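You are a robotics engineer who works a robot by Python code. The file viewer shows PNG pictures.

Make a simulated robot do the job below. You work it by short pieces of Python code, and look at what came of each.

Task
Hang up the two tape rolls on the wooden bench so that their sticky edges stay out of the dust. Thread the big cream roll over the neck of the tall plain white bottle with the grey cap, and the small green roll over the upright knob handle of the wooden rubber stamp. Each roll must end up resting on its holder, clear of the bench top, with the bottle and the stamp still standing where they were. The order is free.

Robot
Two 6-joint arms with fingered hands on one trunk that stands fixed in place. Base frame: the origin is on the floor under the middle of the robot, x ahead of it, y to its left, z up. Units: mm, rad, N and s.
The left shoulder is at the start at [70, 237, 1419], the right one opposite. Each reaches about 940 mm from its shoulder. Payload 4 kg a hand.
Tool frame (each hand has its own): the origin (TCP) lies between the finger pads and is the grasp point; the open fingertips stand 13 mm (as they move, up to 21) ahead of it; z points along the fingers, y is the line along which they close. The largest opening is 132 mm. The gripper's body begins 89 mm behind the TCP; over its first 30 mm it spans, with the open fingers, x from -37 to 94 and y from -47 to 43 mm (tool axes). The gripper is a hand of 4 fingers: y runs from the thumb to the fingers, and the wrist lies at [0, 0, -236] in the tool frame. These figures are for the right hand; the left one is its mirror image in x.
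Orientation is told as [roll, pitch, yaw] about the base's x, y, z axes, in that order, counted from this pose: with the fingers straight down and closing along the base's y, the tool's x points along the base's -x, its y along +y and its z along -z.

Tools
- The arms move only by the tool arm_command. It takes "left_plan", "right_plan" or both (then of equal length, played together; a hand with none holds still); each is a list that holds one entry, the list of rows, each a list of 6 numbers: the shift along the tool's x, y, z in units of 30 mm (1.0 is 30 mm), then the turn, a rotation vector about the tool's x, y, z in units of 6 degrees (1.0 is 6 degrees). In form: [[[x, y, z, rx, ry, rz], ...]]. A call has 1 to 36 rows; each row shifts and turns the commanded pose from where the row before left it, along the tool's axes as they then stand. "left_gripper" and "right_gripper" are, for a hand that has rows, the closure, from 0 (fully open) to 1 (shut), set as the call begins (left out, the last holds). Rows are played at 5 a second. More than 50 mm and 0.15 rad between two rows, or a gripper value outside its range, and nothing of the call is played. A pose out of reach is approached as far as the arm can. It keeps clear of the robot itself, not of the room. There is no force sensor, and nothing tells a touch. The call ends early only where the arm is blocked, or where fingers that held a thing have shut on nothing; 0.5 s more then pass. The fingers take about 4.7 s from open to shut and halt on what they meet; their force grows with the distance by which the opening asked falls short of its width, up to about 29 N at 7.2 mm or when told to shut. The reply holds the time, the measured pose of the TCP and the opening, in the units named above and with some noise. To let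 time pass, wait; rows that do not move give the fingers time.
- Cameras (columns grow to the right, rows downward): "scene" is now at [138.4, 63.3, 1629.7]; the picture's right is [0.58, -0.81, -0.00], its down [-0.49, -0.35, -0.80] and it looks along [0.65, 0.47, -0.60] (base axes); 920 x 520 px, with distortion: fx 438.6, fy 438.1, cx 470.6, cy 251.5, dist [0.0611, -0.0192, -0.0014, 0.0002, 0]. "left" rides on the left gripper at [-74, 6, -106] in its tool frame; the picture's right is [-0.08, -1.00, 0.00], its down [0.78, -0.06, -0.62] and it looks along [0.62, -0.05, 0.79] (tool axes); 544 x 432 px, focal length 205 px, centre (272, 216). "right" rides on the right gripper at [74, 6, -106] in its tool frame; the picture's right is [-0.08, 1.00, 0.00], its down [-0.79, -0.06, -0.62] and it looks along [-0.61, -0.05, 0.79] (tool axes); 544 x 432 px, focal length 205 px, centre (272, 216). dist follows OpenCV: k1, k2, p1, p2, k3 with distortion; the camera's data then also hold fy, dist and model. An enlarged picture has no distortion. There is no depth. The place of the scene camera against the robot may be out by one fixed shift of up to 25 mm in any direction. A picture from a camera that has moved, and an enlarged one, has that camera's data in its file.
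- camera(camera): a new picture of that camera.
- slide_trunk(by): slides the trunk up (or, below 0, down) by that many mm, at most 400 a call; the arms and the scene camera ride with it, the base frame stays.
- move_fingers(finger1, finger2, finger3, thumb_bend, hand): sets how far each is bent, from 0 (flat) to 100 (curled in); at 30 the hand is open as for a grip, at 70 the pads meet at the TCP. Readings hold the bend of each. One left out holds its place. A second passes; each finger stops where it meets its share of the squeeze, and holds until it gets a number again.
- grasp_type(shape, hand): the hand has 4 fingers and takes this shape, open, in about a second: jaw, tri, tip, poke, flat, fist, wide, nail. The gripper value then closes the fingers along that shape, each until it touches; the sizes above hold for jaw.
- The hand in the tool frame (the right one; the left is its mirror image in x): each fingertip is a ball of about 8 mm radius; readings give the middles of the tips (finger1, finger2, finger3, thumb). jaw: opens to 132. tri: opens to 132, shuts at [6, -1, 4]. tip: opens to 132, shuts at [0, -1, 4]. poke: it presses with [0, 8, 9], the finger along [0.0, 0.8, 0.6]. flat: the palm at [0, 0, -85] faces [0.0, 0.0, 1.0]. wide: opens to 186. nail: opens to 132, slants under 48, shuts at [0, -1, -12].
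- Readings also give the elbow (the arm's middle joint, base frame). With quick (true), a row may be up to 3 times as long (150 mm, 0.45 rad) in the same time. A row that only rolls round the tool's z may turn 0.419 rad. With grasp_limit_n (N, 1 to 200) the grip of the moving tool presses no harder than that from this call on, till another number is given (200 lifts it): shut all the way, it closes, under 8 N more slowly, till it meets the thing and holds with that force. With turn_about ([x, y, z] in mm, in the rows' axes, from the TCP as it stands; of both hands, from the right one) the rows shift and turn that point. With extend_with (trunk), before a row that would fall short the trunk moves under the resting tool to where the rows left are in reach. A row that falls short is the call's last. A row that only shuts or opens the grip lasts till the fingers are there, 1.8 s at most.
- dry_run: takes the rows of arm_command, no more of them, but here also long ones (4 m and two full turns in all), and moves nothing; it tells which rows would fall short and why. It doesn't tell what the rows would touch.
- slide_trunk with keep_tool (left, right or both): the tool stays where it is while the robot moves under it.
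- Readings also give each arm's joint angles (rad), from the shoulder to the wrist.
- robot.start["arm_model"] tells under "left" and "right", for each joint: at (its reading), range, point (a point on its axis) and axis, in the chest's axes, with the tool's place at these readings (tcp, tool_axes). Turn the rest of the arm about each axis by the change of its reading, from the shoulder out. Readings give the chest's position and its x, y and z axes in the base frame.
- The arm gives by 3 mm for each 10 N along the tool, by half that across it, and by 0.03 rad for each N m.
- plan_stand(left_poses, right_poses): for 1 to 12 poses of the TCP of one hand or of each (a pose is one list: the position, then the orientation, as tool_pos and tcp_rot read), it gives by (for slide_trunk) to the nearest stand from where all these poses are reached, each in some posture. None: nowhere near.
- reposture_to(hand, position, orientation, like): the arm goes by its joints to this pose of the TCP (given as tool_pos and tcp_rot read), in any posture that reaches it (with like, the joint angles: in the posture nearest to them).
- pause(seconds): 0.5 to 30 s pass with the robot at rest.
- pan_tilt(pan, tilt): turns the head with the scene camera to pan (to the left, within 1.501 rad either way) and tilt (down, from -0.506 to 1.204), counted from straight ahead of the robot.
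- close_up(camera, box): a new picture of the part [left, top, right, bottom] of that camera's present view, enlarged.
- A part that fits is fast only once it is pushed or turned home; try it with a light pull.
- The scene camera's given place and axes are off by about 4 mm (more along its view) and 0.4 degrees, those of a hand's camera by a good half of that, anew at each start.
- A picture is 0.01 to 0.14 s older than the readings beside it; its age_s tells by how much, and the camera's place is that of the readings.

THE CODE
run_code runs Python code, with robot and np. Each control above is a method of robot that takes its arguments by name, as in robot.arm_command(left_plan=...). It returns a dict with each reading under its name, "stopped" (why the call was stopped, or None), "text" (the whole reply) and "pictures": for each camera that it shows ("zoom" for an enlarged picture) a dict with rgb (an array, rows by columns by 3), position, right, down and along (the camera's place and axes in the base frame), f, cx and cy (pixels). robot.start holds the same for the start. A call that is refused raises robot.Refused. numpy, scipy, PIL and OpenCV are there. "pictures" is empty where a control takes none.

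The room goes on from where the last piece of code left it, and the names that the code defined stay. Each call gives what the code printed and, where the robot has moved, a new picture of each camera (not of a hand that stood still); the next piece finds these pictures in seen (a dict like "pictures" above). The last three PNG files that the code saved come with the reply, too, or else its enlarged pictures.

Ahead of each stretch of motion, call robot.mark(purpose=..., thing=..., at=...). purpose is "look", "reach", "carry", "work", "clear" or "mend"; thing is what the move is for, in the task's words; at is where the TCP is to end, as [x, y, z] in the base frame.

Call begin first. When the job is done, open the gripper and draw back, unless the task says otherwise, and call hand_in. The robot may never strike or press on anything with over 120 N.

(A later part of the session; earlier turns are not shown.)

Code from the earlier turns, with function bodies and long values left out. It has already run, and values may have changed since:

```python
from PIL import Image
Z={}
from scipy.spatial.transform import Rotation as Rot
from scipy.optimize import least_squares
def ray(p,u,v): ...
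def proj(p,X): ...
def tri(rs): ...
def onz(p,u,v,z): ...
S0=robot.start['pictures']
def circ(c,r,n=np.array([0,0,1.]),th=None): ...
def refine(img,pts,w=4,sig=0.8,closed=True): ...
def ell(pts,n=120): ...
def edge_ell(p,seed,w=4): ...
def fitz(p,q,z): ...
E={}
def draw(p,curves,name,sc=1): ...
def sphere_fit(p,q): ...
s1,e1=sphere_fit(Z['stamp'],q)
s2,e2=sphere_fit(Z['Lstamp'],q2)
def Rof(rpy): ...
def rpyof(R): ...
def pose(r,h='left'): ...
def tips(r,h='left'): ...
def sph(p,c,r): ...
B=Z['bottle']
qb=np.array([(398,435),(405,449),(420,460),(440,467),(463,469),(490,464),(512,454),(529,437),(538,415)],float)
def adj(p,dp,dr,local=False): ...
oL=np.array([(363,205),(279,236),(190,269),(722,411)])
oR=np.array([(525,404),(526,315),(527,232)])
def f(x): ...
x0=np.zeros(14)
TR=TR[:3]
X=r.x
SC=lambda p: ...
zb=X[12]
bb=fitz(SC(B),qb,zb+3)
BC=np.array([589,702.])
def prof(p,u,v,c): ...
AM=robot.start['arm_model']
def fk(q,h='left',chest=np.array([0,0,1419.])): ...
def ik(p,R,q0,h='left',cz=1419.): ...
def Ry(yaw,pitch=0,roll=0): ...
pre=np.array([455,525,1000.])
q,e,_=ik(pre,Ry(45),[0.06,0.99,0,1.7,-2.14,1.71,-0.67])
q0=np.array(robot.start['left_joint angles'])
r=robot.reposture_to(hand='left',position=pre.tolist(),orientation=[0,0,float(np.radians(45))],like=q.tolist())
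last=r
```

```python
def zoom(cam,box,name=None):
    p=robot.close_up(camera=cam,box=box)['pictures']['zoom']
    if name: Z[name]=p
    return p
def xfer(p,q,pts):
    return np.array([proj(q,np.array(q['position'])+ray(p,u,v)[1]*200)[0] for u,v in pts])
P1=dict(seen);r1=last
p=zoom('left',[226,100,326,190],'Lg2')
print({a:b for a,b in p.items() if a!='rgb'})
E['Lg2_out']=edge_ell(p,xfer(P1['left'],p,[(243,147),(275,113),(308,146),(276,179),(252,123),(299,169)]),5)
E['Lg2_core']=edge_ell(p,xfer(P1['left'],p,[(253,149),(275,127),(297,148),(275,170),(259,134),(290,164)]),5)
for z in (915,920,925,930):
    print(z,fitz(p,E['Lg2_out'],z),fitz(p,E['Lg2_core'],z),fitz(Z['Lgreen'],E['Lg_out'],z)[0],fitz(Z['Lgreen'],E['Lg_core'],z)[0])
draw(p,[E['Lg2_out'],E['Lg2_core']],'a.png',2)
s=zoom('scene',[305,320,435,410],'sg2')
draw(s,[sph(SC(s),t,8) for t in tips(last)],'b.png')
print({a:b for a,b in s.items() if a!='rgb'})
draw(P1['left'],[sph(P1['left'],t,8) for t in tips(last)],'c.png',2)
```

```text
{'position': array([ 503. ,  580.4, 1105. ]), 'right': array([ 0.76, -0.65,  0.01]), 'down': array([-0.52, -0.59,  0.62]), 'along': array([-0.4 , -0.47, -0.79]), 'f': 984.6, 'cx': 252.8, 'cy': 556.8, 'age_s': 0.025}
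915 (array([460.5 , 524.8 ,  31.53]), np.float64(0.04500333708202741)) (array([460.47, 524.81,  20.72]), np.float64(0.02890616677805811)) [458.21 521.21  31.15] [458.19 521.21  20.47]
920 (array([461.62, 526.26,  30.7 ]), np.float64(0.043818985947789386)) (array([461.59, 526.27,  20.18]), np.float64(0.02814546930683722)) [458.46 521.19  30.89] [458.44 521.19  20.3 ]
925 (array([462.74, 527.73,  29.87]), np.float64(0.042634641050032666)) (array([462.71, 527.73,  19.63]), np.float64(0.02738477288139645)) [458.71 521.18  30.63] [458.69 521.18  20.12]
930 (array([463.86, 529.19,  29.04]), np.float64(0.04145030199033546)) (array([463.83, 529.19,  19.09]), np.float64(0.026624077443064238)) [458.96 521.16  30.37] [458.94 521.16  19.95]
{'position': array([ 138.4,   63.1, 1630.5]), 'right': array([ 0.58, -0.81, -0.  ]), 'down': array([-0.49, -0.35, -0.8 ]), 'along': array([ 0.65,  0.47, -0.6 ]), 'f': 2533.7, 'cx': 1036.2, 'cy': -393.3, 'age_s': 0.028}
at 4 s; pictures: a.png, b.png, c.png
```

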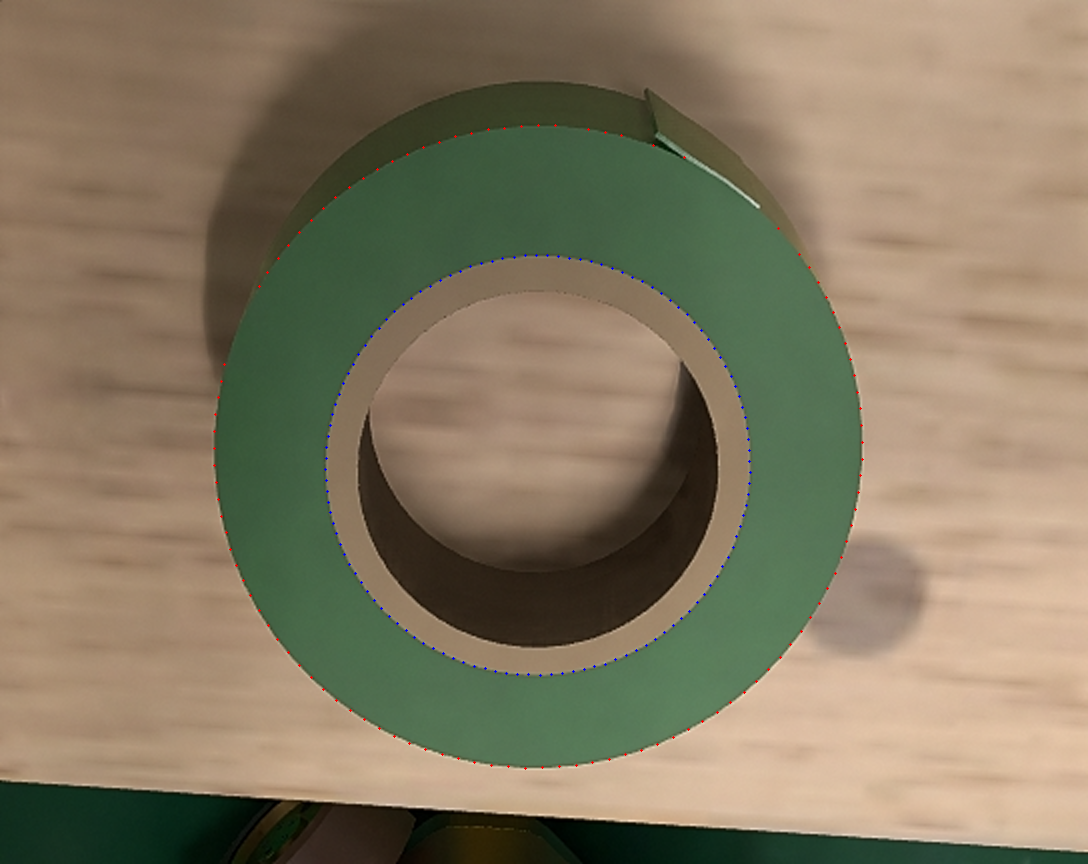

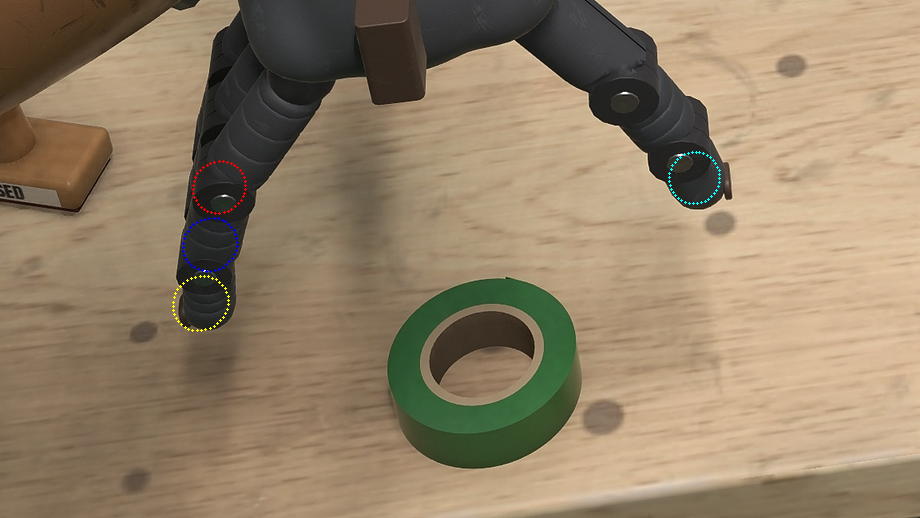

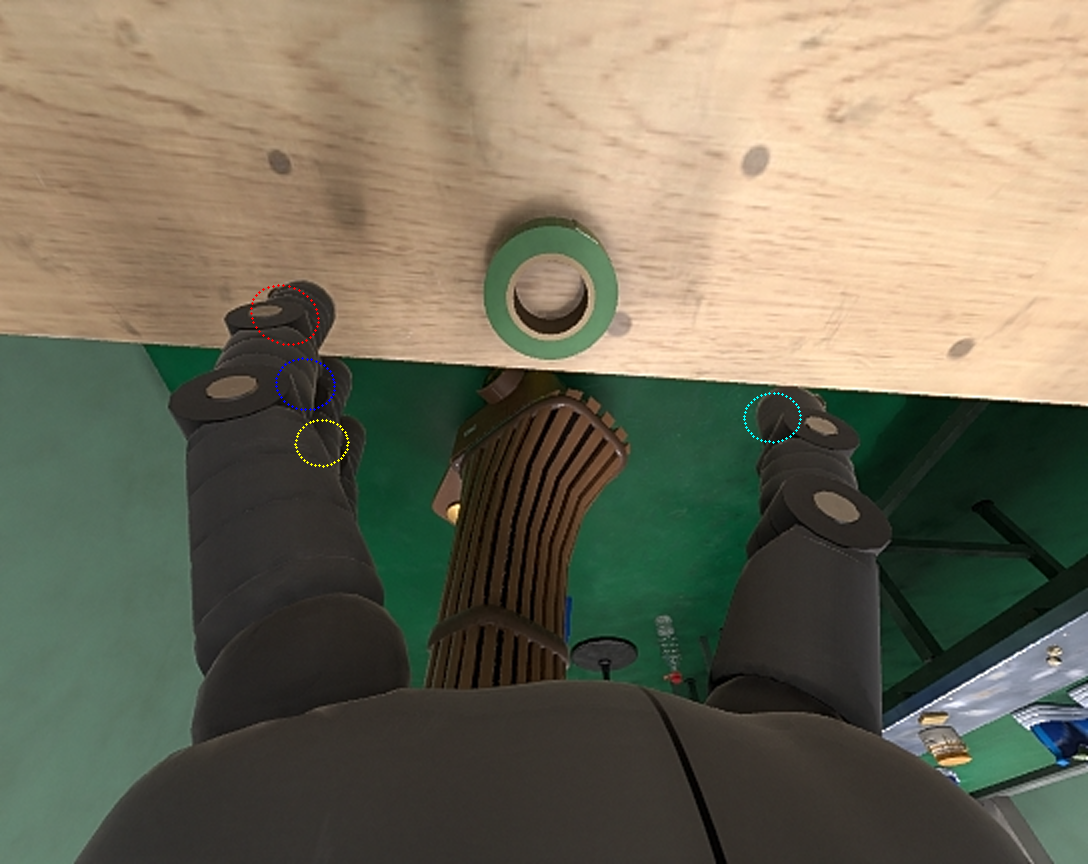

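```python
a=zoom('left',[105,130,215,240],'Lf');b=zoom('left',[355,175,445,250],'Lt')
draw(a,[sph(a,t,8) for t in tips(last)],'a.png',2);draw(b,[sph(b,t,8) for t in tips(last)],'b.png',2)
for i in range(4):
    rr=robot.camera(camera='left');print(rr['text'][:200] if i==0 else '',rr['pictures']['left']['position'],rr['pictures']['left']['along']*100)
print(rr.keys())
```

```text
taken [ 503.   580.4 1105. ] [-39.94 -46.98 -78.72]
 [ 503.   580.4 1105. ] [-39.94 -46.98 -78.72]
 [ 503.   580.4 1105. ] [-39.94 -46.98 -78.72]
 [ 503.   580.4 1105. ] [-39.94 -46.98 -78.72]
dict_keys(['stopped', 'text', 'taken', 'pictures'])
at 4 s; pictures: a.png, b.png
```

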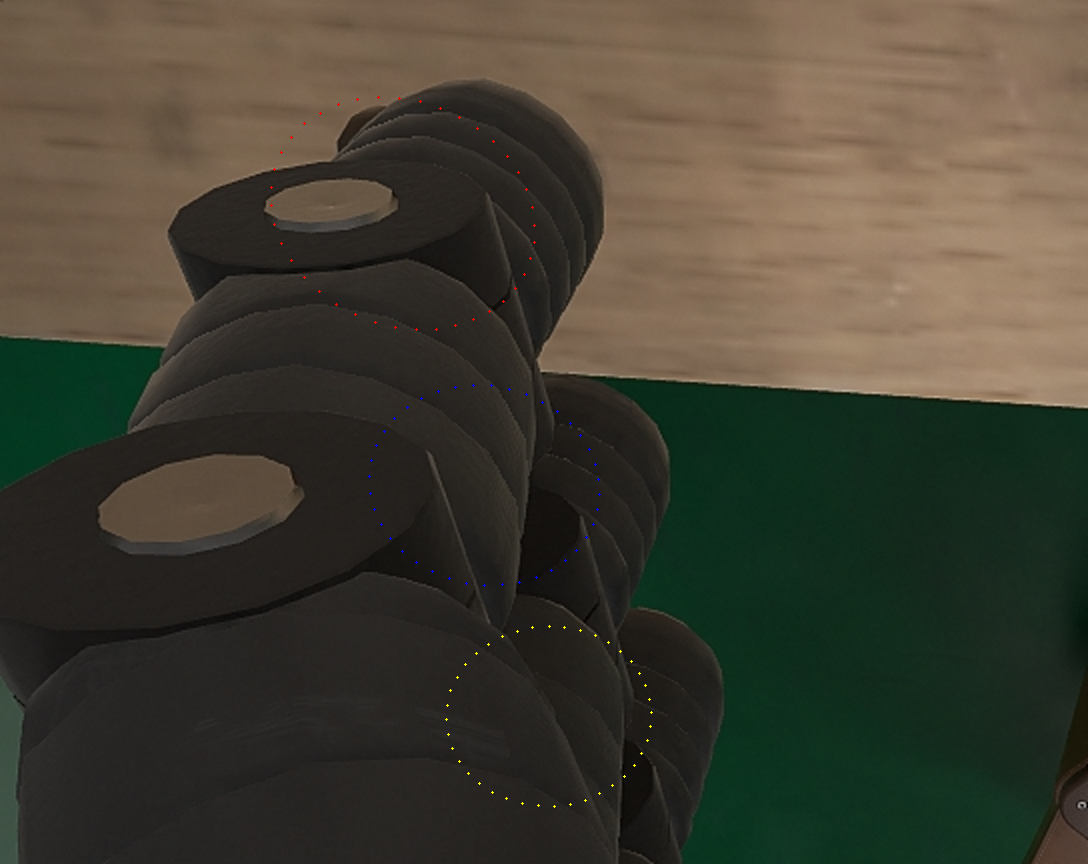

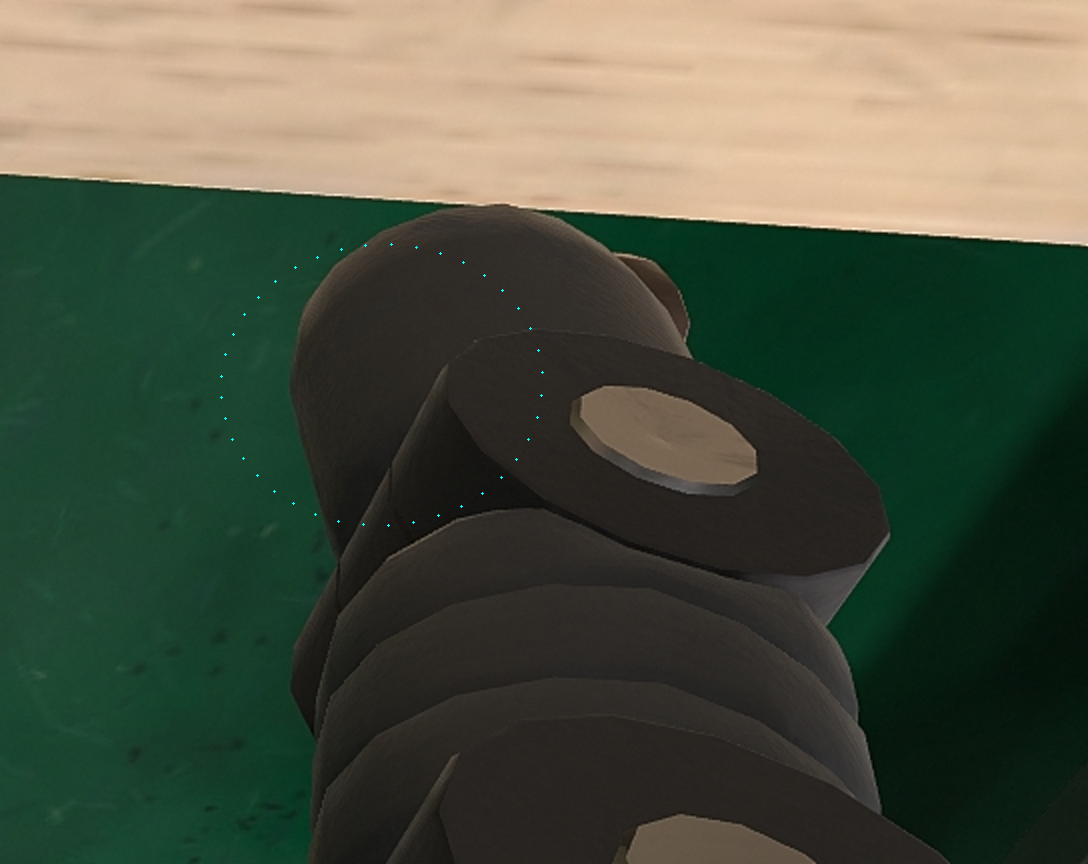

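```python
NT=np.array([[-23,74,5],[0,74,5],[23,74,5],[0,-76,4.]])
def ntips(r): p,R=pose(r);return p+NT@R.T
sil=[('Lf',0,[(440,83),(480,79),(530,95),(570,127),(595,165),(604,205)]),('Lf',1,[(580,376),(625,397),(655,425),(669,470)]),('Lf',2,[(650,609),(685,623),(712,655),(722,695)]),('Lt',3,[(291,380),(302,315),(335,265),(400,226),(460,207),(510,205)])]
def cf(p,q,z):
    P=np.array([onz(p,u,v,z) for u,v in q[::4]])[:,:2]
    A=np.c_[2*P,np.ones(len(P))];s=np.linalg.lstsq(A,(P**2).sum(1),rcond=None)[0];return np.array([s[0],s[1],np.sqrt(s[2]+s[0]**2+s[1]**2)])
def f(x):
    S=lambda p:adj(p,x[:3],x[3:6]);L=lambda p:adj(p,x[6:9],x[9:12],True)
    L0=lambda p:adj(L(p),x[16:19],x[19:22]);L1=lambda p:adj(L(p),x[22:25],x[25:28])
    zb=x[12];r=[x[:3]/12,x[3:6]/0.005,x[6:9]/2.2,x[9:12]/0.004,(x[14:16]-[8.2,9.3])/.4,x[16:19]/.5,x[19:22]/.001,x[22:25]/.5,x[25:28]/.001]
    r.append((proj(S(Z['lh']),ntips(robot.start))-oL).ravel()/5);r.append((proj(S(Z['rh']),TR)-oR).ravel()/10)
    r.append((proj(S(Z['sg2']),ntips(r1)[2:])-[[206,302],[698,181]]).ravel()/3)
    T=ntips(r1)
    for n,i,pts in sil:
        for u,v in pts:
            o,d=ray(L(Z[n]),u/2,v/2);r.append([(np.linalg.norm(np.cross(T[i]-o,d))-x[15 if i==3 else 14])/.6])
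    a=cf(S(Z['green']),E['g_core'],zb+19);b=cf(L0(Z['Lgreen']),E['Lg_core'],zb+19);c=cf(L1(Z['Lg2']),E['Lg2_core'],zb+19)
    r.append((a-b)/[.5,.5,.06]);r.append((c-b)/[.3,.3,.06])
    r.append((onz(S(Z['green']),608,313,zb)-onz(L0(Z['Lgreen']),376.5,183,zb))[:2]/.7)
    r.append((onz(S(Z['green']),14,203,zb)-onz(L0(Z['Lstamp']),516,287,zb))[:2]/.7)
    r.append((onz(S(Z['green']),14,203,zb)-onz(L1(P1['left']),139.3,80.7,zb))[:2]/.8)
    r.append((onz(S(Z['green']),759,62,zb)-onz(L1(P1['left']),377.7,80,zb))[:2]/.8)
    r.append((onz(S(Z['cream']),115,452,zb)-onz(L1(P1['left']),480.3,173.7,zb))[:2]/1)
    r.append((onz(S(Z['stamp']),*s1[:2],x[13])-onz(L0(Z['Lstamp']),*s2[:2],x[13]))[:2]/1.2)
    return np.concatenate(r)
x0=np.zeros(28);x0[:14]=X[:14];x0[14:16]=8,9
r=least_squares(f,x0,x_scale='jac');X=r.x
print(X[:3],X[3:6]*1000,X[6:9],X[9:12]*1000,X[12:16],r.fun)
print(np.sqrt(np.diag(np.linalg.inv(r.jac.T@r.jac))))
SC=lambda p:adj(p,X[:3],X[3:6]);LC=lambda p:adj(p,X[6:9],X[9:12],True)
zb=X[12]
print('green',fitz(SC(Z['green']),E['g_out'],zb+19),fitz(LC(Z['Lg2']),E['Lg2_out'],zb+19),fitz(SC(Z['green']),E['g_in'],zb+19),fitz(LC(Z['Lg2']),E['Lg2_core'],zb+19))
print('cream',fitz(SC(Z['cream']),E['c_out'],zb+24.5))
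print('knob',onz(SC(Z['stamp']),*s1[:2],X[13]),onz(LC(Z['Lstamp']),*s2[:2],X[13]))
bb=fitz(SC(B),qb,zb+3);print('base',bb)
for z in (1160,1165,1170,1175): print(z,fitz(SC(B),E['cap'],z))
```

```text
[-5.86  9.3  -4.94] [-1.87  3.31 -2.03] [-5.45  0.55  0.25] [-1.75 -3.45 -1.99] [899.19 959.68   8.17   9.26] [-0.49  0.78 -0.41 -0.37  0.66 -0.41 -2.48  0.25  0.11 -0.44 -0.86 -0.5
 -0.08 -0.09 -0.11  0.04  0.28 -0.16 -0.03 -0.12  0.11 -0.34 -0.35  0.01
  0.1  -0.03  0.33  0.33  0.2   0.43  0.15  0.48 -0.18 -0.31  0.56 -0.24
  0.3  -0.19  0.45 -0.14 -0.1   0.2  -0.52 -0.31 -0.77 -0.09  0.19  0.18
  0.18  0.06 -0.11 -0.06  0.28 -0.03 -0.05  0.25 -0.01 -0.15 -0.2  -0.09
  0.03 -0.29  0.09  0.34  0.27 -0.16  0.4  -0.14 -0.03  0.28  0.22  0.05
 -0.33  0.23 -0.34 -0.5   0.32 -0.28 -0.22  0.18 -0.16  0.15]
[1.15 2.12 1.18 0.   0.   0.   0.52 0.41 0.53 0.   0.   0.   0.82 1.76
 0.3  0.32 0.48 0.47 0.47 0.   0.   0.   0.44 0.43 0.45 0.   0.   0.  ]
green (array([456.09, 528.83,  31.03]), np.float64(0.04356026174372215)) (array([455.82, 529.05,  31.05]), np.float64(0.040777894838110285)) (array([456.1 , 528.88,  17.31]), np.float64(0.06119211548890428)) (array([455.81, 529.05,  20.4 ]), np.float64(0.02252203908868001))
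cream (array([733.82, 292.24,  56.13]), np.float64(0.06767363610230015))
knob [421.96 735.72 959.68] [422.34 735.42 959.68]
base (array([591.68, 706.77,  43.35]), np.float64(0.5885573597700193))
1160 (array([597.84, 715.72,  23.11]), np.float64(0.1407998843100397))
1165 (array([592.83, 708.8 ,  22.86]), np.float64(0.13927439462758257))
1170 (array([587.83, 701.88,  22.61]), np.float64(0.13774927626965386))
1175 (array([582.82, 694.96,  22.36]), np.float64(0.13622452739974786))
at 4 s; pictures: none, as the robot has not moved
```

```python
from scipy.spatial.transform import Slerp
from scipy.interpolate import CubicSpline
def rows_from(poses):
    out=[]
    for (p0,A),(p1,Bm) in zip(poses[:-1],poses[1:]):
        out.append([*(A.T@(p1-p0)/30),*(Rot.from_matrix(A.T@Bm).as_rotvec()/np.radians(6))])
    return [[[float(v) for v in r] for r in out]]
def ease(n):
    t=np.linspace(0,1,n+1);return 0.35*t+0.65*(3*t**2-2*t**3)
def line(p0,A,p1,Bm,n):
    sl=Slerp([0,1],Rot.from_matrix([A,Bm]));s=np.clip(ease(n),0,1)
    return [(p0+(np.array(p1)-p0)*u,sl(u).as_matrix()) for u in s]
def show(r):
    print('stopped',r['stopped'],'t',r['t']);
    for k in ('left_tool_pos','left_tcp_rot','left_finger_gap','left_bend','left_fingertips','left_joint angles','chest position'): print(' ',k,r[k])
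def play(poses,**kw):
    global last
    last=robot.arm_command(left_plan=rows_from(poses),**kw);show(last);return last
def goto(p,R,n,**kw):
    p0,A=pose(last);return play(line(p0,A,np.array(p,float),A if R is None else R,n),**kw)
goto([455.9,529.0,923.6],Ry(45),7,left_gripper=0.33)
```

```text
stopped None t 5.8
  left_tool_pos [456.3, 529.2, 924.6]
  left_tcp_rot [0.001, -0.002, 0.787]
  left_finger_gap 87.3
  left_bend [43.0, 43.0, 43.0, 44.0]
  left_fingertips [[-23.1, 51.9, 6.5], [0.3, 52.1, 6.1], [22.9, 52.0, 6.6], [0.0, -53.8, 3.4]]
  left_joint angles [0.058, 0.806, 0.0, 1.527, -2.339, 1.597, -0.815]
  chest position [1.6, -0.0, 1419.6]
at 6 s; pictures: scene, left
```

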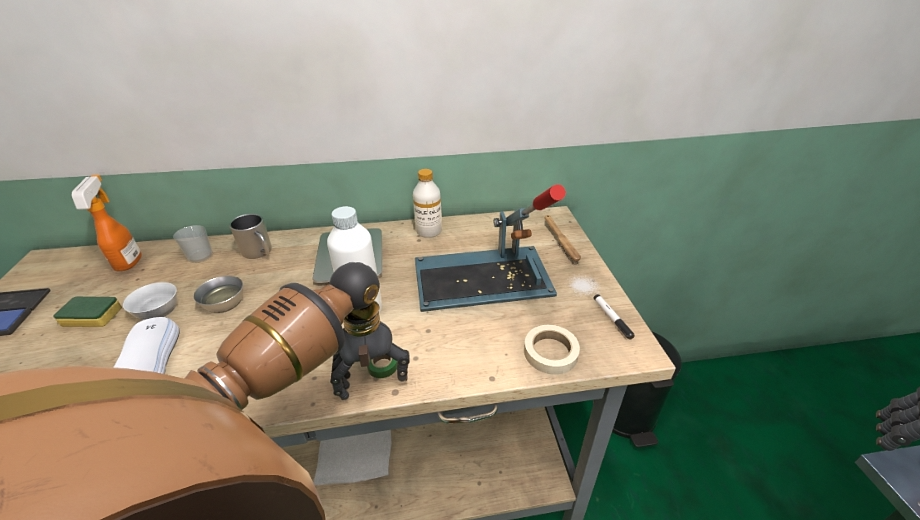

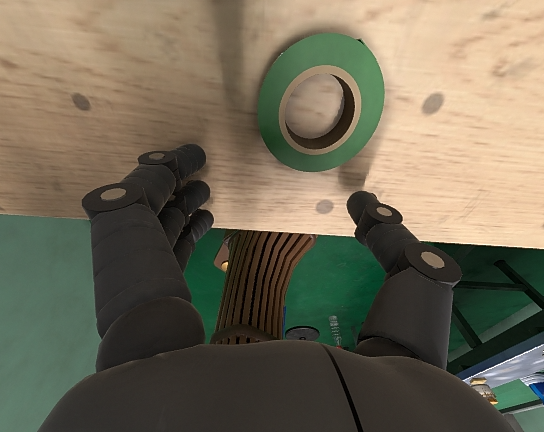

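```python
print(last['text'])
P2=dict(seen);r2=last
p=zoom('left',[235,20,405,185],'Lg3')
E['Lg3_out']=edge_ell(p,xfer(P2['left'],p,[(258,110),(328,33),(385,95),(312,171),(280,55),(360,150)]),6)
E['Lg3_core']=edge_ell(p,xfer(P2['left'],p,[(279,115),(325,65),(361,105),(315,154),(292,80),(347,140)]),6)
print(fitz(LC(p),E['Lg3_out'],zb+19),fitz(LC(p),E['Lg3_core'],zb+19))
for (u,v),(a,b) in zip([(80.5,101.5),(433,103),(324,206)],[(139.3,80.7),(377.7,80),(310,162)]): print(onz(LC(P2['left']),u,v,zb),onz(LC(P1['left']),a,b,zb))
s=zoom('scene',[305,320,435,410],'sg3')
draw(s,[sph(SC(s),t,8) for t in tips(last)]+[proj(SC(s),circ([456,529,918.2],31))],'b.png')
draw(P2['left'],[sph(LC(P2['left']),t,8) for t in tips(last)]+[proj(LC(P2['left']),circ([456,529,918.2],31))],'c.png',2)
print(np.array(rows_from(line(*pose(r1),np.array([455.9,529.0,923.6]),Ry(45),7))[0]))
```

```text
t: 5.8
left_tool_pos: [456.3, 529.2, 924.6]
left_tcp_rot: [0.001, -0.002, 0.787]
left_finger_gap: 87.3
left_shape: jaw
left_bend: [43.0, 43.0, 43.0, 44.0]
left_fingertips: [[-23.1, 51.9, 6.5], [0.3, 52.1, 6.1], [22.9, 52.0, 6.6], [0.0, -53.8, 3.4]]
left_joint angles: [0.058, 0.806, 0.0, 1.527, -2.339, 1.597, -0.815]
left_elbow: [116.1, 495.8, 1174.0]
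right_tool_pos: [699.0, -237.7, 1111.4]
right_tcp_rot: [-0.001, 0.001, 0.0]
right_finger_gap: 131.8
right_shape: jaw
right_bend: [30.0, 30.0, 30.0, 30.0]
right_fingertips: [[22.5, 74.3, 5.1], [-0.1, 74.4, 4.9], [-22.6, 73.9, 4.6], [0.2, -75.3, 4.2]]
right_joint angles: [0.93, 0.0, 0.0, 1.077, 0.0, -2.009, -1.573]
right_elbow: [376.6, -235.0, 1228.5]
left joints allow a turn about the tool's z of: [2.094, -3.665]
trunk travel left (down, up): [-902.0, 38.0]
chest position: [1.6, -0.0, 1419.6]
chest axes: [[1.0, 0.0, -0.0003], [0.0, 1.0, -0.0001], [0.0003, 0.0001, 1.0]]
head pan, tilt: [0.623, 0.641]
(array([501.5 , 556.76,  30.47]), np.float64(0.02954204844600293)) (array([501.48, 556.75,  20.02]), np.float64(0.021195394169564716))
[403.97 643.72 899.19] [403.06 643.23 899.19]
[553.64 515.4  899.19] [555.04 512.73 899.19]
[470.03 493.99 899.19] [470.86 489.51 899.19]
[[-0.01  0.01  0.22 -0.    0.   -0.  ]
 [-0.02  0.01  0.36 -0.01  0.   -0.01]
 [-0.02  0.01  0.44 -0.01  0.   -0.01]
 [-0.02  0.01  0.47 -0.01  0.   -0.01]
 [-0.02  0.01  0.44 -0.01  0.   -0.01]
 [-0.02  0.01  0.36 -0.01  0.   -0.01]
 [-0.01  0.    0.22 -0.    0.   -0.  ]]
at 6 s; pictures: b.png, c.png
```

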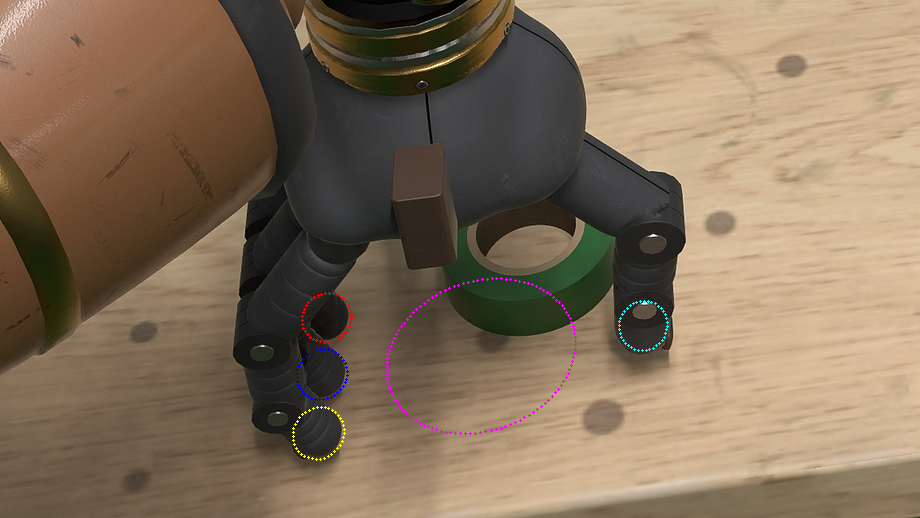

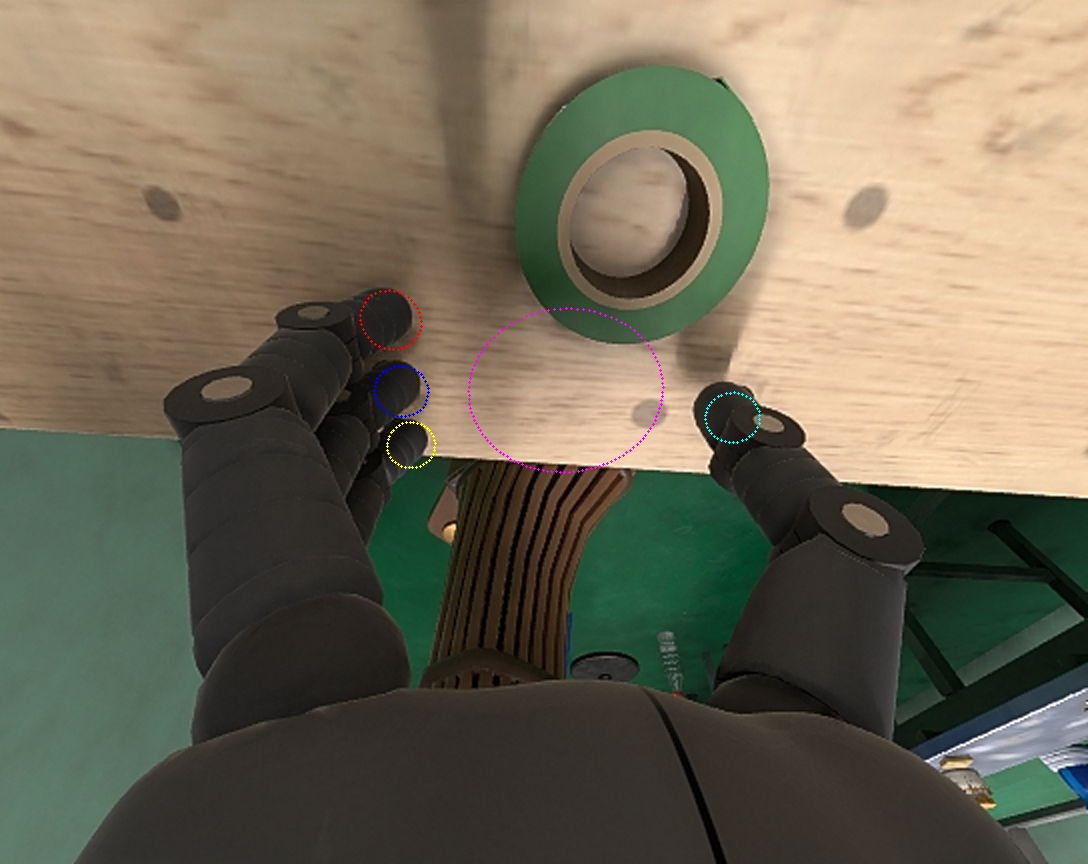

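```python
def camT(p,r):
    P,R=pose(r);M=np.stack([p['right'],p['down'],p['along']],1);return R.T@(p['position']-P),R.T@M
for p,r in [(S0['left'],robot.start),(P1['left'],r1),(P2['left'],r2),(Z['Lg3'],r2)]:
    t,M=camT(p,r);print(t,M.ravel()*100)
if r2['pictures']: print(camT(r2['pictures']['left'],r2)[0])
p=zoom('left',[235,20,405,185],'Lg3b');print(np.abs(p['rgb'].astype(int)-Z['Lg3']['rgb']).mean())
tc,Mc=camT(S0['left'],robot.start)
def tcp_from_cam(p):
    M=np.stack([p['right'],p['down'],p['along']],1);R=Rot.from_matrix(M@Mc.T).as_matrix();return p['position']-R@tc,R
P,R=tcp_from_cam(p);print(P,rpyof(R)*1000)
P,R=tcp_from_cam(P1['left']);print(P,rpyof(R)*1000)
s=Z['sg3']
print(fitz(SC(s),np.array([(452,300),(462,317),(480,328),(505,335),(535,335),(565,328),(592,313),(610,295)],float),zb))
```

```text
[ -74.21    6.21 -105.62] [ -7.6   78.4   61.61 -99.71  -5.88  -4.8   -0.14 -61.79  78.61]
[ -73.59    4.07 -105.88] [ -7.84  78.39  61.6  -99.69  -6.22  -4.78   0.09 -61.78  78.63]
[ -74.11    6.56 -103.75] [ -7.84  78.45  61.51 -99.69  -6.2   -4.8    0.05 -61.7   78.69]
[ -74.11    6.56 -103.75] [ -7.84  78.45  61.51 -99.69  -6.2   -4.8    0.05 -61.7   78.69]
7.993082504992738
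[456.06 529.49 922.64] [  2.97  -3.05 789.53]
[455.23 523.51 999.25] [ -3.67  -2.01 783.51]
(array([503.38, 553.56,  31.58]), np.float64(0.24488056227538338))
at 6 s; pictures: 024_zoom.png
```

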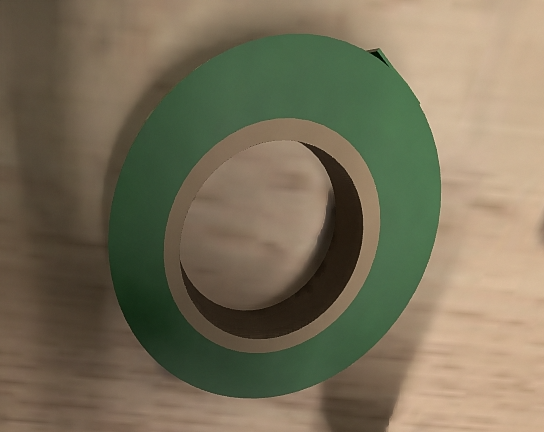

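```python
Mc=Rot.from_matrix(np.mean([camT(p,r)[1] for p,r in [(S0['left'],robot.start),(P1['left'],r1),(P2['left'],r2)]],0)).as_matrix();tc=np.array([-74,6,-105.7])
def best(r,p):
    P,R=pose(r);P2_,R2_=tcp_from_cam(p);return .6*P+.4*P2_,Rot.from_matrix([R,R2_]).mean().as_matrix()
def mount(p,P,R,x):
    q=dict(p);M=R@Mc@Rot.from_rotvec(x[3:6]).as_matrix();q['position']=P+R@(tc+x[:3]);q['right'],q['down'],q['along']=M.T;return q
B0=best(robot.start,S0['left']);B1=best(r1,P1['left']);B2=best(r2,P2['left'])
def fixS(p):
    q=dict(p);q['position']=np.array([138.4,63.2,1630.1]);return q
def f(x):
    S=lambda p:adj(fixS(p),x[:3],x[3:6])
    def mk(Bq,d): return lambda p:mount(p,Bq[0]+d[:3],Rot.from_rotvec(d[3:]).as_matrix()@Bq[1],x[6:12])
    L0=mk(B0,x[16:22]);L1=mk(B1,x[22:28]);L2=mk(B2,x[28:34])
    zb=x[12];r=[x[:3]/12,x[3:6]/0.005,x[6:9]/2.2,x[9:12]/0.004,(x[14:16]-[8.2,9.3])/.4,x[16:34]/np.tile([.6]*3+[.0015]*3,3)]
    r.append((proj(S(Z['lh']),B0[0]+x[16:19]+NT@B0[1].T)-oL).ravel()/5);r.append((proj(S(Z['rh']),TR)-oR).ravel()/10)
    r.append((proj(S(Z['sg2']),(B1[0]+x[22:25]+NT@B1[1].T)[2:])-[[206,302],[698,181]]).ravel()/3)
    for n,i,pts in sil:
        for u,v in pts:
            o,d=ray(mount(Z[n],np.zeros(3),np.eye(3),x[6:12]),u/2,v/2);r.append([(np.linalg.norm(np.cross(NT[i]-o,d))-x[15 if i==3 else 14])/.6])
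    a=cf(S(Z['green']),E['g_core'],zb+19);b=cf(L0(Z['Lgreen']),E['Lg_core'],zb+19);c=cf(L1(Z['Lg2']),E['Lg2_core'],zb+19);d=cf(L2(Z['Lg3']),E['Lg3_core'],zb+19)
    r.append((a-b)/[.5,.5,.06]);r.append((c-b)/[.3,.3,.06]);r.append([(d-c)[2]/.06])
    r.append((onz(S(Z['green']),608,313,zb)-onz(L0(Z['Lgreen']),376.5,183,zb))[:2]/.7)
    r.append((onz(S(Z['green']),14,203,zb)-onz(L0(Z['Lstamp']),516,287,zb))[:2]/.7)
    r.append((onz(S(Z['green']),14,203,zb)-onz(L1(P1['left']),139.7,81,zb))[:2]/.8)
    r.append((onz(S(Z['green']),759,62,zb)-onz(L1(P1['left']),378,80.3,zb))[:2]/.8)
    for a_,b_ in [((14,203),(81.2,102)),((759,62),(433.3,103.3)),((608,313),(324.3,206.7))]:
        r.append((onz(S(Z['green']),*a_,zb)-onz(L2(P2['left']),*b_,zb))[:2]/.7)
    r.append((onz(S(Z['cream']),115,452,zb)-onz(L1(P1['left']),480.6,174,zb))[:2]/1)
    r.append((onz(S(Z['stamp']),*s1[:2],x[13])-onz(L0(Z['Lstamp']),*s2[:2],x[13]))[:2]/1.2)
    return np.concatenate(r)
x0=np.zeros(34);x0[:6]=X[:6];x0[12:16]=X[12:16]
r=least_squares(f,x0,x_scale='jac');X=r.x
print(X[:3],X[3:6]*1000,X[6:9],X[9:12]*1000,X[12:16],X[16:],r.fun)
SC=lambda p:adj(fixS(p),X[:3],X[3:6]);LM=lambda p,P,R:mount(p,P,R,X[6:12]);LT=lambda p:LM(p,np.zeros(3),np.eye(3))
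zb=X[12];Pn=B2[0]+X[28:31];Rn=Rot.from_rotvec(X[31:34]).as_matrix()@B2[1];print('tcp',Pn)
print('green',fitz(LM(Z['Lg3'],Pn,Rn),E['Lg3_out'],zb+19),fitz(SC(Z['green']),E['g_in'],zb+19),fitz(SC(Z['green']),E['g_core'],zb+19))
print('cream',fitz(SC(Z['cream']),E['c_out'],zb+24.5))
print('knob',onz(SC(Z['stamp']),*s1[:2],X[13]))
bb=fitz(SC(B),qb,zb+3);print('base',bb)
for z in (1160,1165,1170): print(z,fitz(SC(B),E['cap'],z))
```

```text
[-5.8   9.32 -5.13] [-1.93  3.61 -2.46] [ 1.52  3.34 -0.59] [-0.27 -4.52 -3.88] [899.   959.66   8.1    9.28] [ 0.05  0.09  0.15  0.    0.    0.    0.01 -0.02 -0.42  0.    0.    0.
 -0.02 -0.15  0.34  0.    0.    0.  ] [-0.48  0.78 -0.43 -0.39  0.72 -0.49  0.69  1.52 -0.27 -0.07 -1.13 -0.97
 -0.25 -0.05  0.09  0.16  0.26  0.29  0.07  0.01  0.01 -0.03 -0.7   0.12
  0.03  0.11 -0.03 -0.25  0.56  0.02  0.01  0.1   0.2   0.22  0.07  0.31
 -0.    0.34 -0.48 -0.45  0.22 -0.12 -0.03 -0.07  0.13 -0.02  0.35  0.03
 -0.01 -0.44 -0.62 -0.02  0.19  0.12  0.09 -0.04 -0.08 -0.09  0.21 -0.1
 -0.02  0.23 -0.06 -0.19 -0.27 -0.12  0.03 -0.26  0.15  0.41  0.26 -0.
  0.14 -0.22  0.07  0.09 -0.11  0.08  0.07 -0.06  0.1  -0.15 -0.3   0.2
  0.11 -0.27  0.05 -0.04  0.15  0.27 -0.5  -0.22  0.35  0.11 -0.1 ]
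tcp [456.18 529.26 924.13]
green (array([502.73, 554.14,  31.03]), np.float64(0.027811165807910137)) (array([456.46, 528.65,  17.32]), np.float64(0.06267878152223626)) (array([456.45, 528.62,  20.4 ]), np.float64(0.02005746565886205))
cream (array([734.44, 291.99,  56.16]), np.float64(0.07292469733988577))
knob [422.18 735.33 959.66]
base (array([592.06, 706.57,  43.37]), np.float64(0.584394583444))
1160 (array([598.04, 715.47,  23.11]), np.float64(0.1365750064610983))
1165 (array([593.03, 708.55,  22.86]), np.float64(0.1350959029461751))
1170 (array([588.03, 701.64,  22.61]), np.float64(0.13361715516005793))
at 6 s; pictures: none, as the robot has not moved
```

```python
robot.mark(purpose='reach',thing='small green roll',at=[502.7,554.1,916.5])
play(line(Pn,Rn,np.array([502.4,554.5,916.5]),Ry(45),5))
```

```text
stopped None t 7.2
  left_tool_pos [502.7, 553.9, 916.5]
  left_tcp_rot [0.001, 0.003, 0.787]
  left_finger_gap 87.3
  left_bend [43.0, 43.0, 43.0, 44.0]
  left_fingertips [[-23.1, 51.9, 6.5], [0.3, 52.1, 6.1], [22.9, 52.0, 6.6], [0.0, -53.8, 3.4]]
  left_joint angles [0.262, 0.71, 0.0, 1.276, -2.459, 1.607, -0.974]
  chest position [2.0, -0.0, 1419.6]
at 7 s; pictures: scene, left
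```

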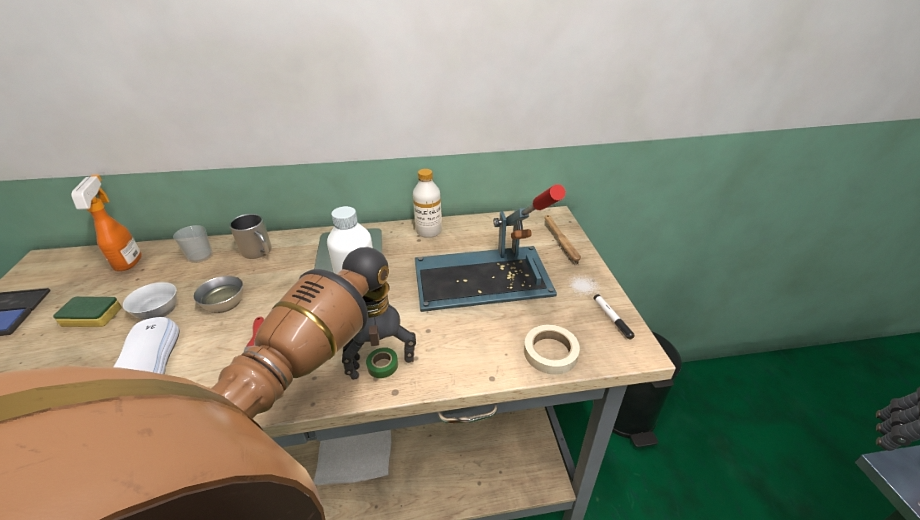

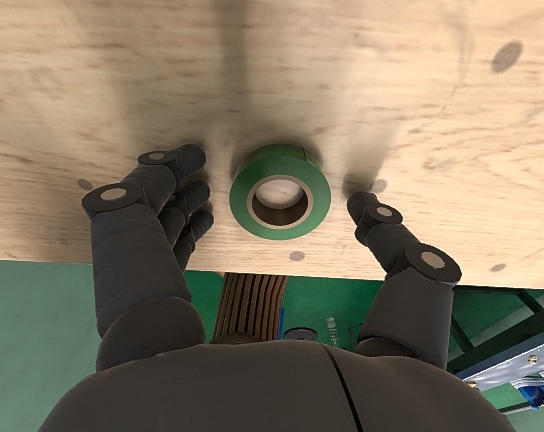

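```python
def ring_pose(p,sets,x0):
    # sets: (edge points, radius, depth along the ring's axis from its top face)
    def f(x):
        n=np.array([x[3],x[4],1.]);n/=np.linalg.norm(n);r=[]
        for q,rad,h in sets:
            c=x[:3]+n*h;D=np.array([ray(p,u,v)[1] for u,v in q]);o=p['position']
            P=o+D*(((c-o)@n)/(D@n))[:,None];r.append(np.linalg.norm(P-c,axis=1)-rad)
        return np.concatenate(r)
    r=least_squares(f,x0,loss='soft_l1',f_scale=.1);return r.x,np.std(r.fun)
def green_in_hand(x0,name='Lgh',box=[215,135,345,250]):
    p=LT(zoom('left',box,name));n=np.array([x0[3],x0[4],1])
    a=edge_ell(p,proj(p,circ(x0[:3],31.03,n)),7);b=edge_ell(p,proj(p,circ(x0[:3],20.4,n)),7)
    x,e=ring_pose(p,[(a,31.03,0),(b,20.4,0)],x0);n=np.array([x[3],x[4],1]);n/=np.linalg.norm(n)
    draw(p,[a,b,proj(p,circ(x[:3]+19*n,31.03,n)),proj(p,circ(x[:3]+19*n,17.32,n))],'a.png',2)
    print('top centre',x[:3],'tilt deg',np.degrees(x[3:]),'err',e,'bottom',x[:3]+19*n);return x
G=green_in_hand(np.array([0,-.5,-1.5,0,0]))
if np.hypot(*G[:2])<2.5:
    last=robot.arm_command(left_plan=[[[0]*6]],left_gripper=1.0,grasp_limit_n=12);show(last)
    G=green_in_hand(G)
```

```text
top centre [-0.48 -0.48 -2.52] tilt deg [-0.23 -0.08] err 0.02150911126477849 bottom [-0.55 -0.51 16.48]
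stopped None t 10.1
  left_tool_pos [503.3, 555.4, 916.9]
  left_tcp_rot [0.001, 0.001, 0.787]
  left_finger_gap 49.9
  left_bend [60.0, 55.0, 59.0, 52.0]
  left_fingertips [[-22.6, 24.2, 5.4], [0.1, 32.7, 4.7], [22.8, 25.9, 4.5], [0.7, -40.1, 3.5]]
  left_joint angles [0.262, 0.71, 0.0, 1.278, -2.461, 1.609, -0.972]
  chest position [1.7, 0.1, 1419.6]
top centre [-0.43 -0.54 -2.54] tilt deg [-0.68 -3.1 ] err 0.517303786865327 bottom [-0.66 -1.57 16.43]
at 10 s; pictures: scene, left, a.png
```

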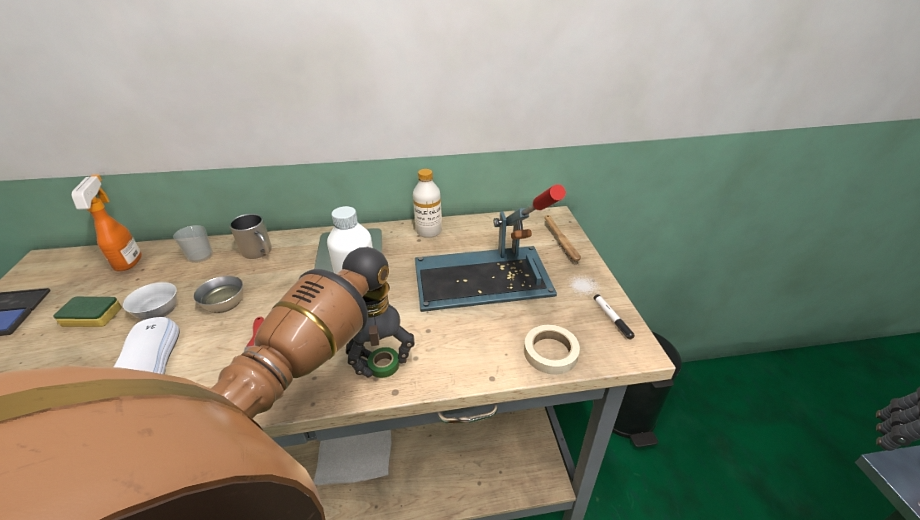

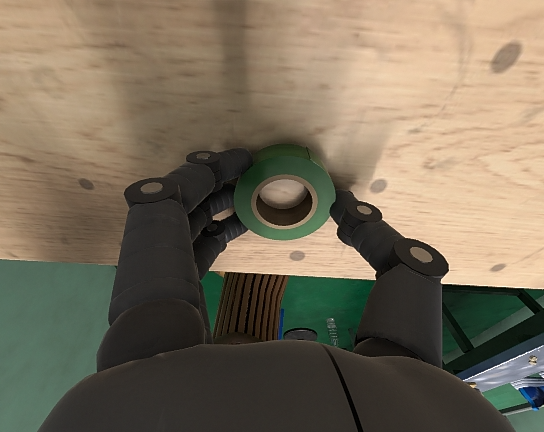

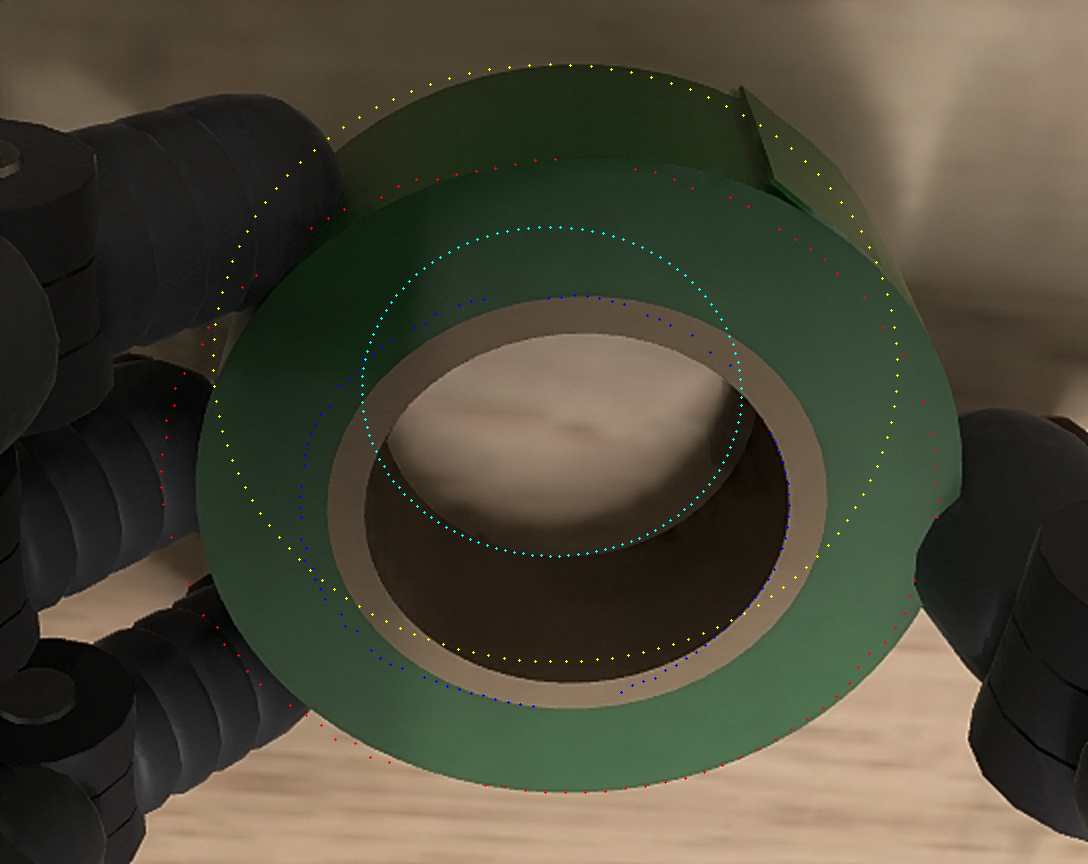

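```python
G=green_in_hand(np.array([-.5,-3.2,-2.5,0,0]))
def curve(pts,A,Bm,n,rs=None):
    pts=np.array(pts,float);d=np.r_[0,np.cumsum(np.linalg.norm(np.diff(pts,axis=0),axis=1))];cs=CubicSpline(d/d[-1],pts,bc_type='natural')
    sl=Slerp([0,1],Rot.from_matrix([A,Bm]));s=np.clip(ease(n),0,1)
    if rs is None: rs=(0,1)
    def w(u):
        t=np.clip((u-rs[0])/(rs[1]-rs[0]),0,1);return float(np.clip(.5*t+.5*(3*t*t-2*t**3),0,1))
    return [(cs(u),sl(w(u)).as_matrix()) for u in s]
KN=np.array([422.2,735.3,959.7]);BC=np.array([592,707.])
Rs=Ry(60);tgt=np.array([KN[0],KN[1],1006])-Rs@np.array([G[0],G[1],0])
P,R=best(last,seen['left']);print(P,tgt)
path=curve([P,P+[-3,-2,30],[468,570,992],[424,635,1018],[412,695,1018],tgt],R,Rs,13,(.1,.9))
for p_,_ in path: print(p_,np.linalg.norm(p_[:2]-BC).round())
d=robot.dry_run(left_plan=rows_from(path));print(d['text'])
```

```text
top centre [-0.69 -3.16 -2.44] tilt deg [-0.05 -0.17] err 0.02866566421734412 bottom [-0.71 -3.21 16.56]
[503.05 554.62 917.21] [ 419.12  736.28 1006.  ]
[503.05 554.62 917.21] 176.0
[502.77 553.47 927.78] 178.0
[500.97 552.56 943.41] 179.0
[493.83 554.47 961.88] 181.0
[479.96 561.52 980.49] 184.0
[462.66 574.71 996.44] 185.0
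[ 446.12  593.85 1007.86] 185.0
[ 431.89  617.44 1015.01] 183.0
[ 420.92  643.27 1018.99] 183.0
[ 414.08  668.91 1020.3 ] 182.0
[ 411.94  692.21 1018.47] 181.0
[ 413.74  711.62 1014.09] 178.0
[ 416.77  726.51 1009.38] 176.0
[ 419.12  736.28 1006.  ] 175.0
every row is in reach
left fingertips at the last pose, as now bent (base frame): [[409.0, 768.0, 1001.0], [390.0, 753.0, 1001.0], [385.0, 729.0, 1001.0], [454.0, 716.0, 1003.0]]
at 10 s; pictures: scene, a.png
```

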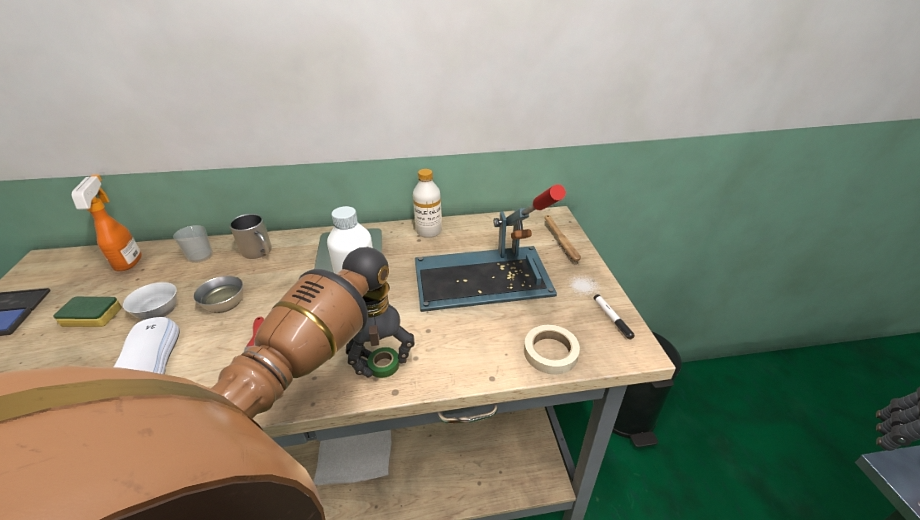

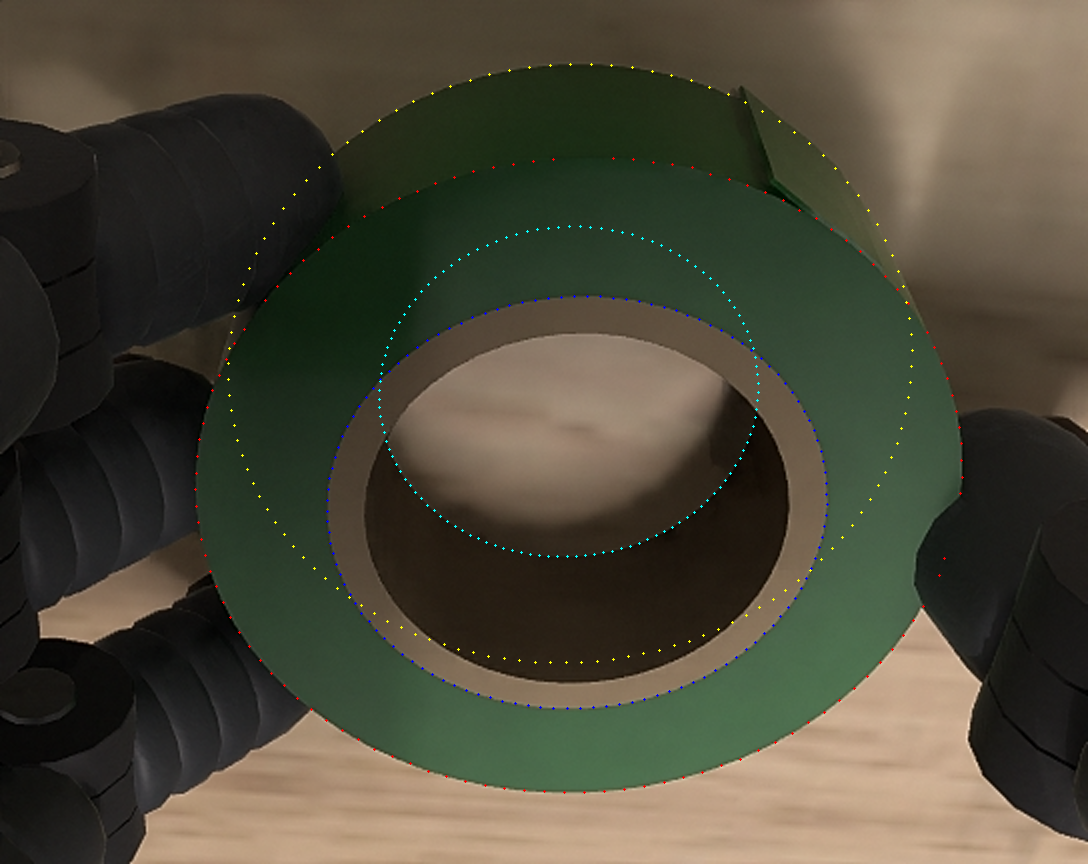

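```python
tgt[2]=1003
path=curve([P,P+[-3,-2,30],[468,570,990],[424,635,1014],[412,695,1013],tgt],R,Rs,13,(.1,.9))
robot.mark(purpose='carry',thing='small green roll',at=[419.1,736.3,933])
play(path)
G=green_in_hand(G,box=[205,110,355,250])
s=zoom('scene',[250,290,330,365],'ss1')
Image.fromarray(s['rgb']).save('b.png')
```

```text
stopped None t 13.2
  left_tool_pos [420.3, 736.3, 1002.1]
  left_tcp_rot [0.004, 0.009, 1.048]
  left_finger_gap 49.7
  left_bend [60.0, 55.0, 59.0, 52.0]
  left_fingertips [[-22.6, 24.2, 5.4], [0.1, 32.7, 4.7], [22.8, 25.9, 4.5], [0.7, -40.1, 3.5]]
  left_joint angles [0.185, 1.121, 0.0, 1.049, -2.051, 1.525, -0.99]
  chest position [1.7, 0.2, 1419.6]
top centre [-0.72 -3.14 -2.43] tilt deg [-0.08 -0.17] err 0.031248536391001815 bottom [-0.74 -3.2  16.57]
at 13 s; pictures: scene, left, a.png, b.png
```

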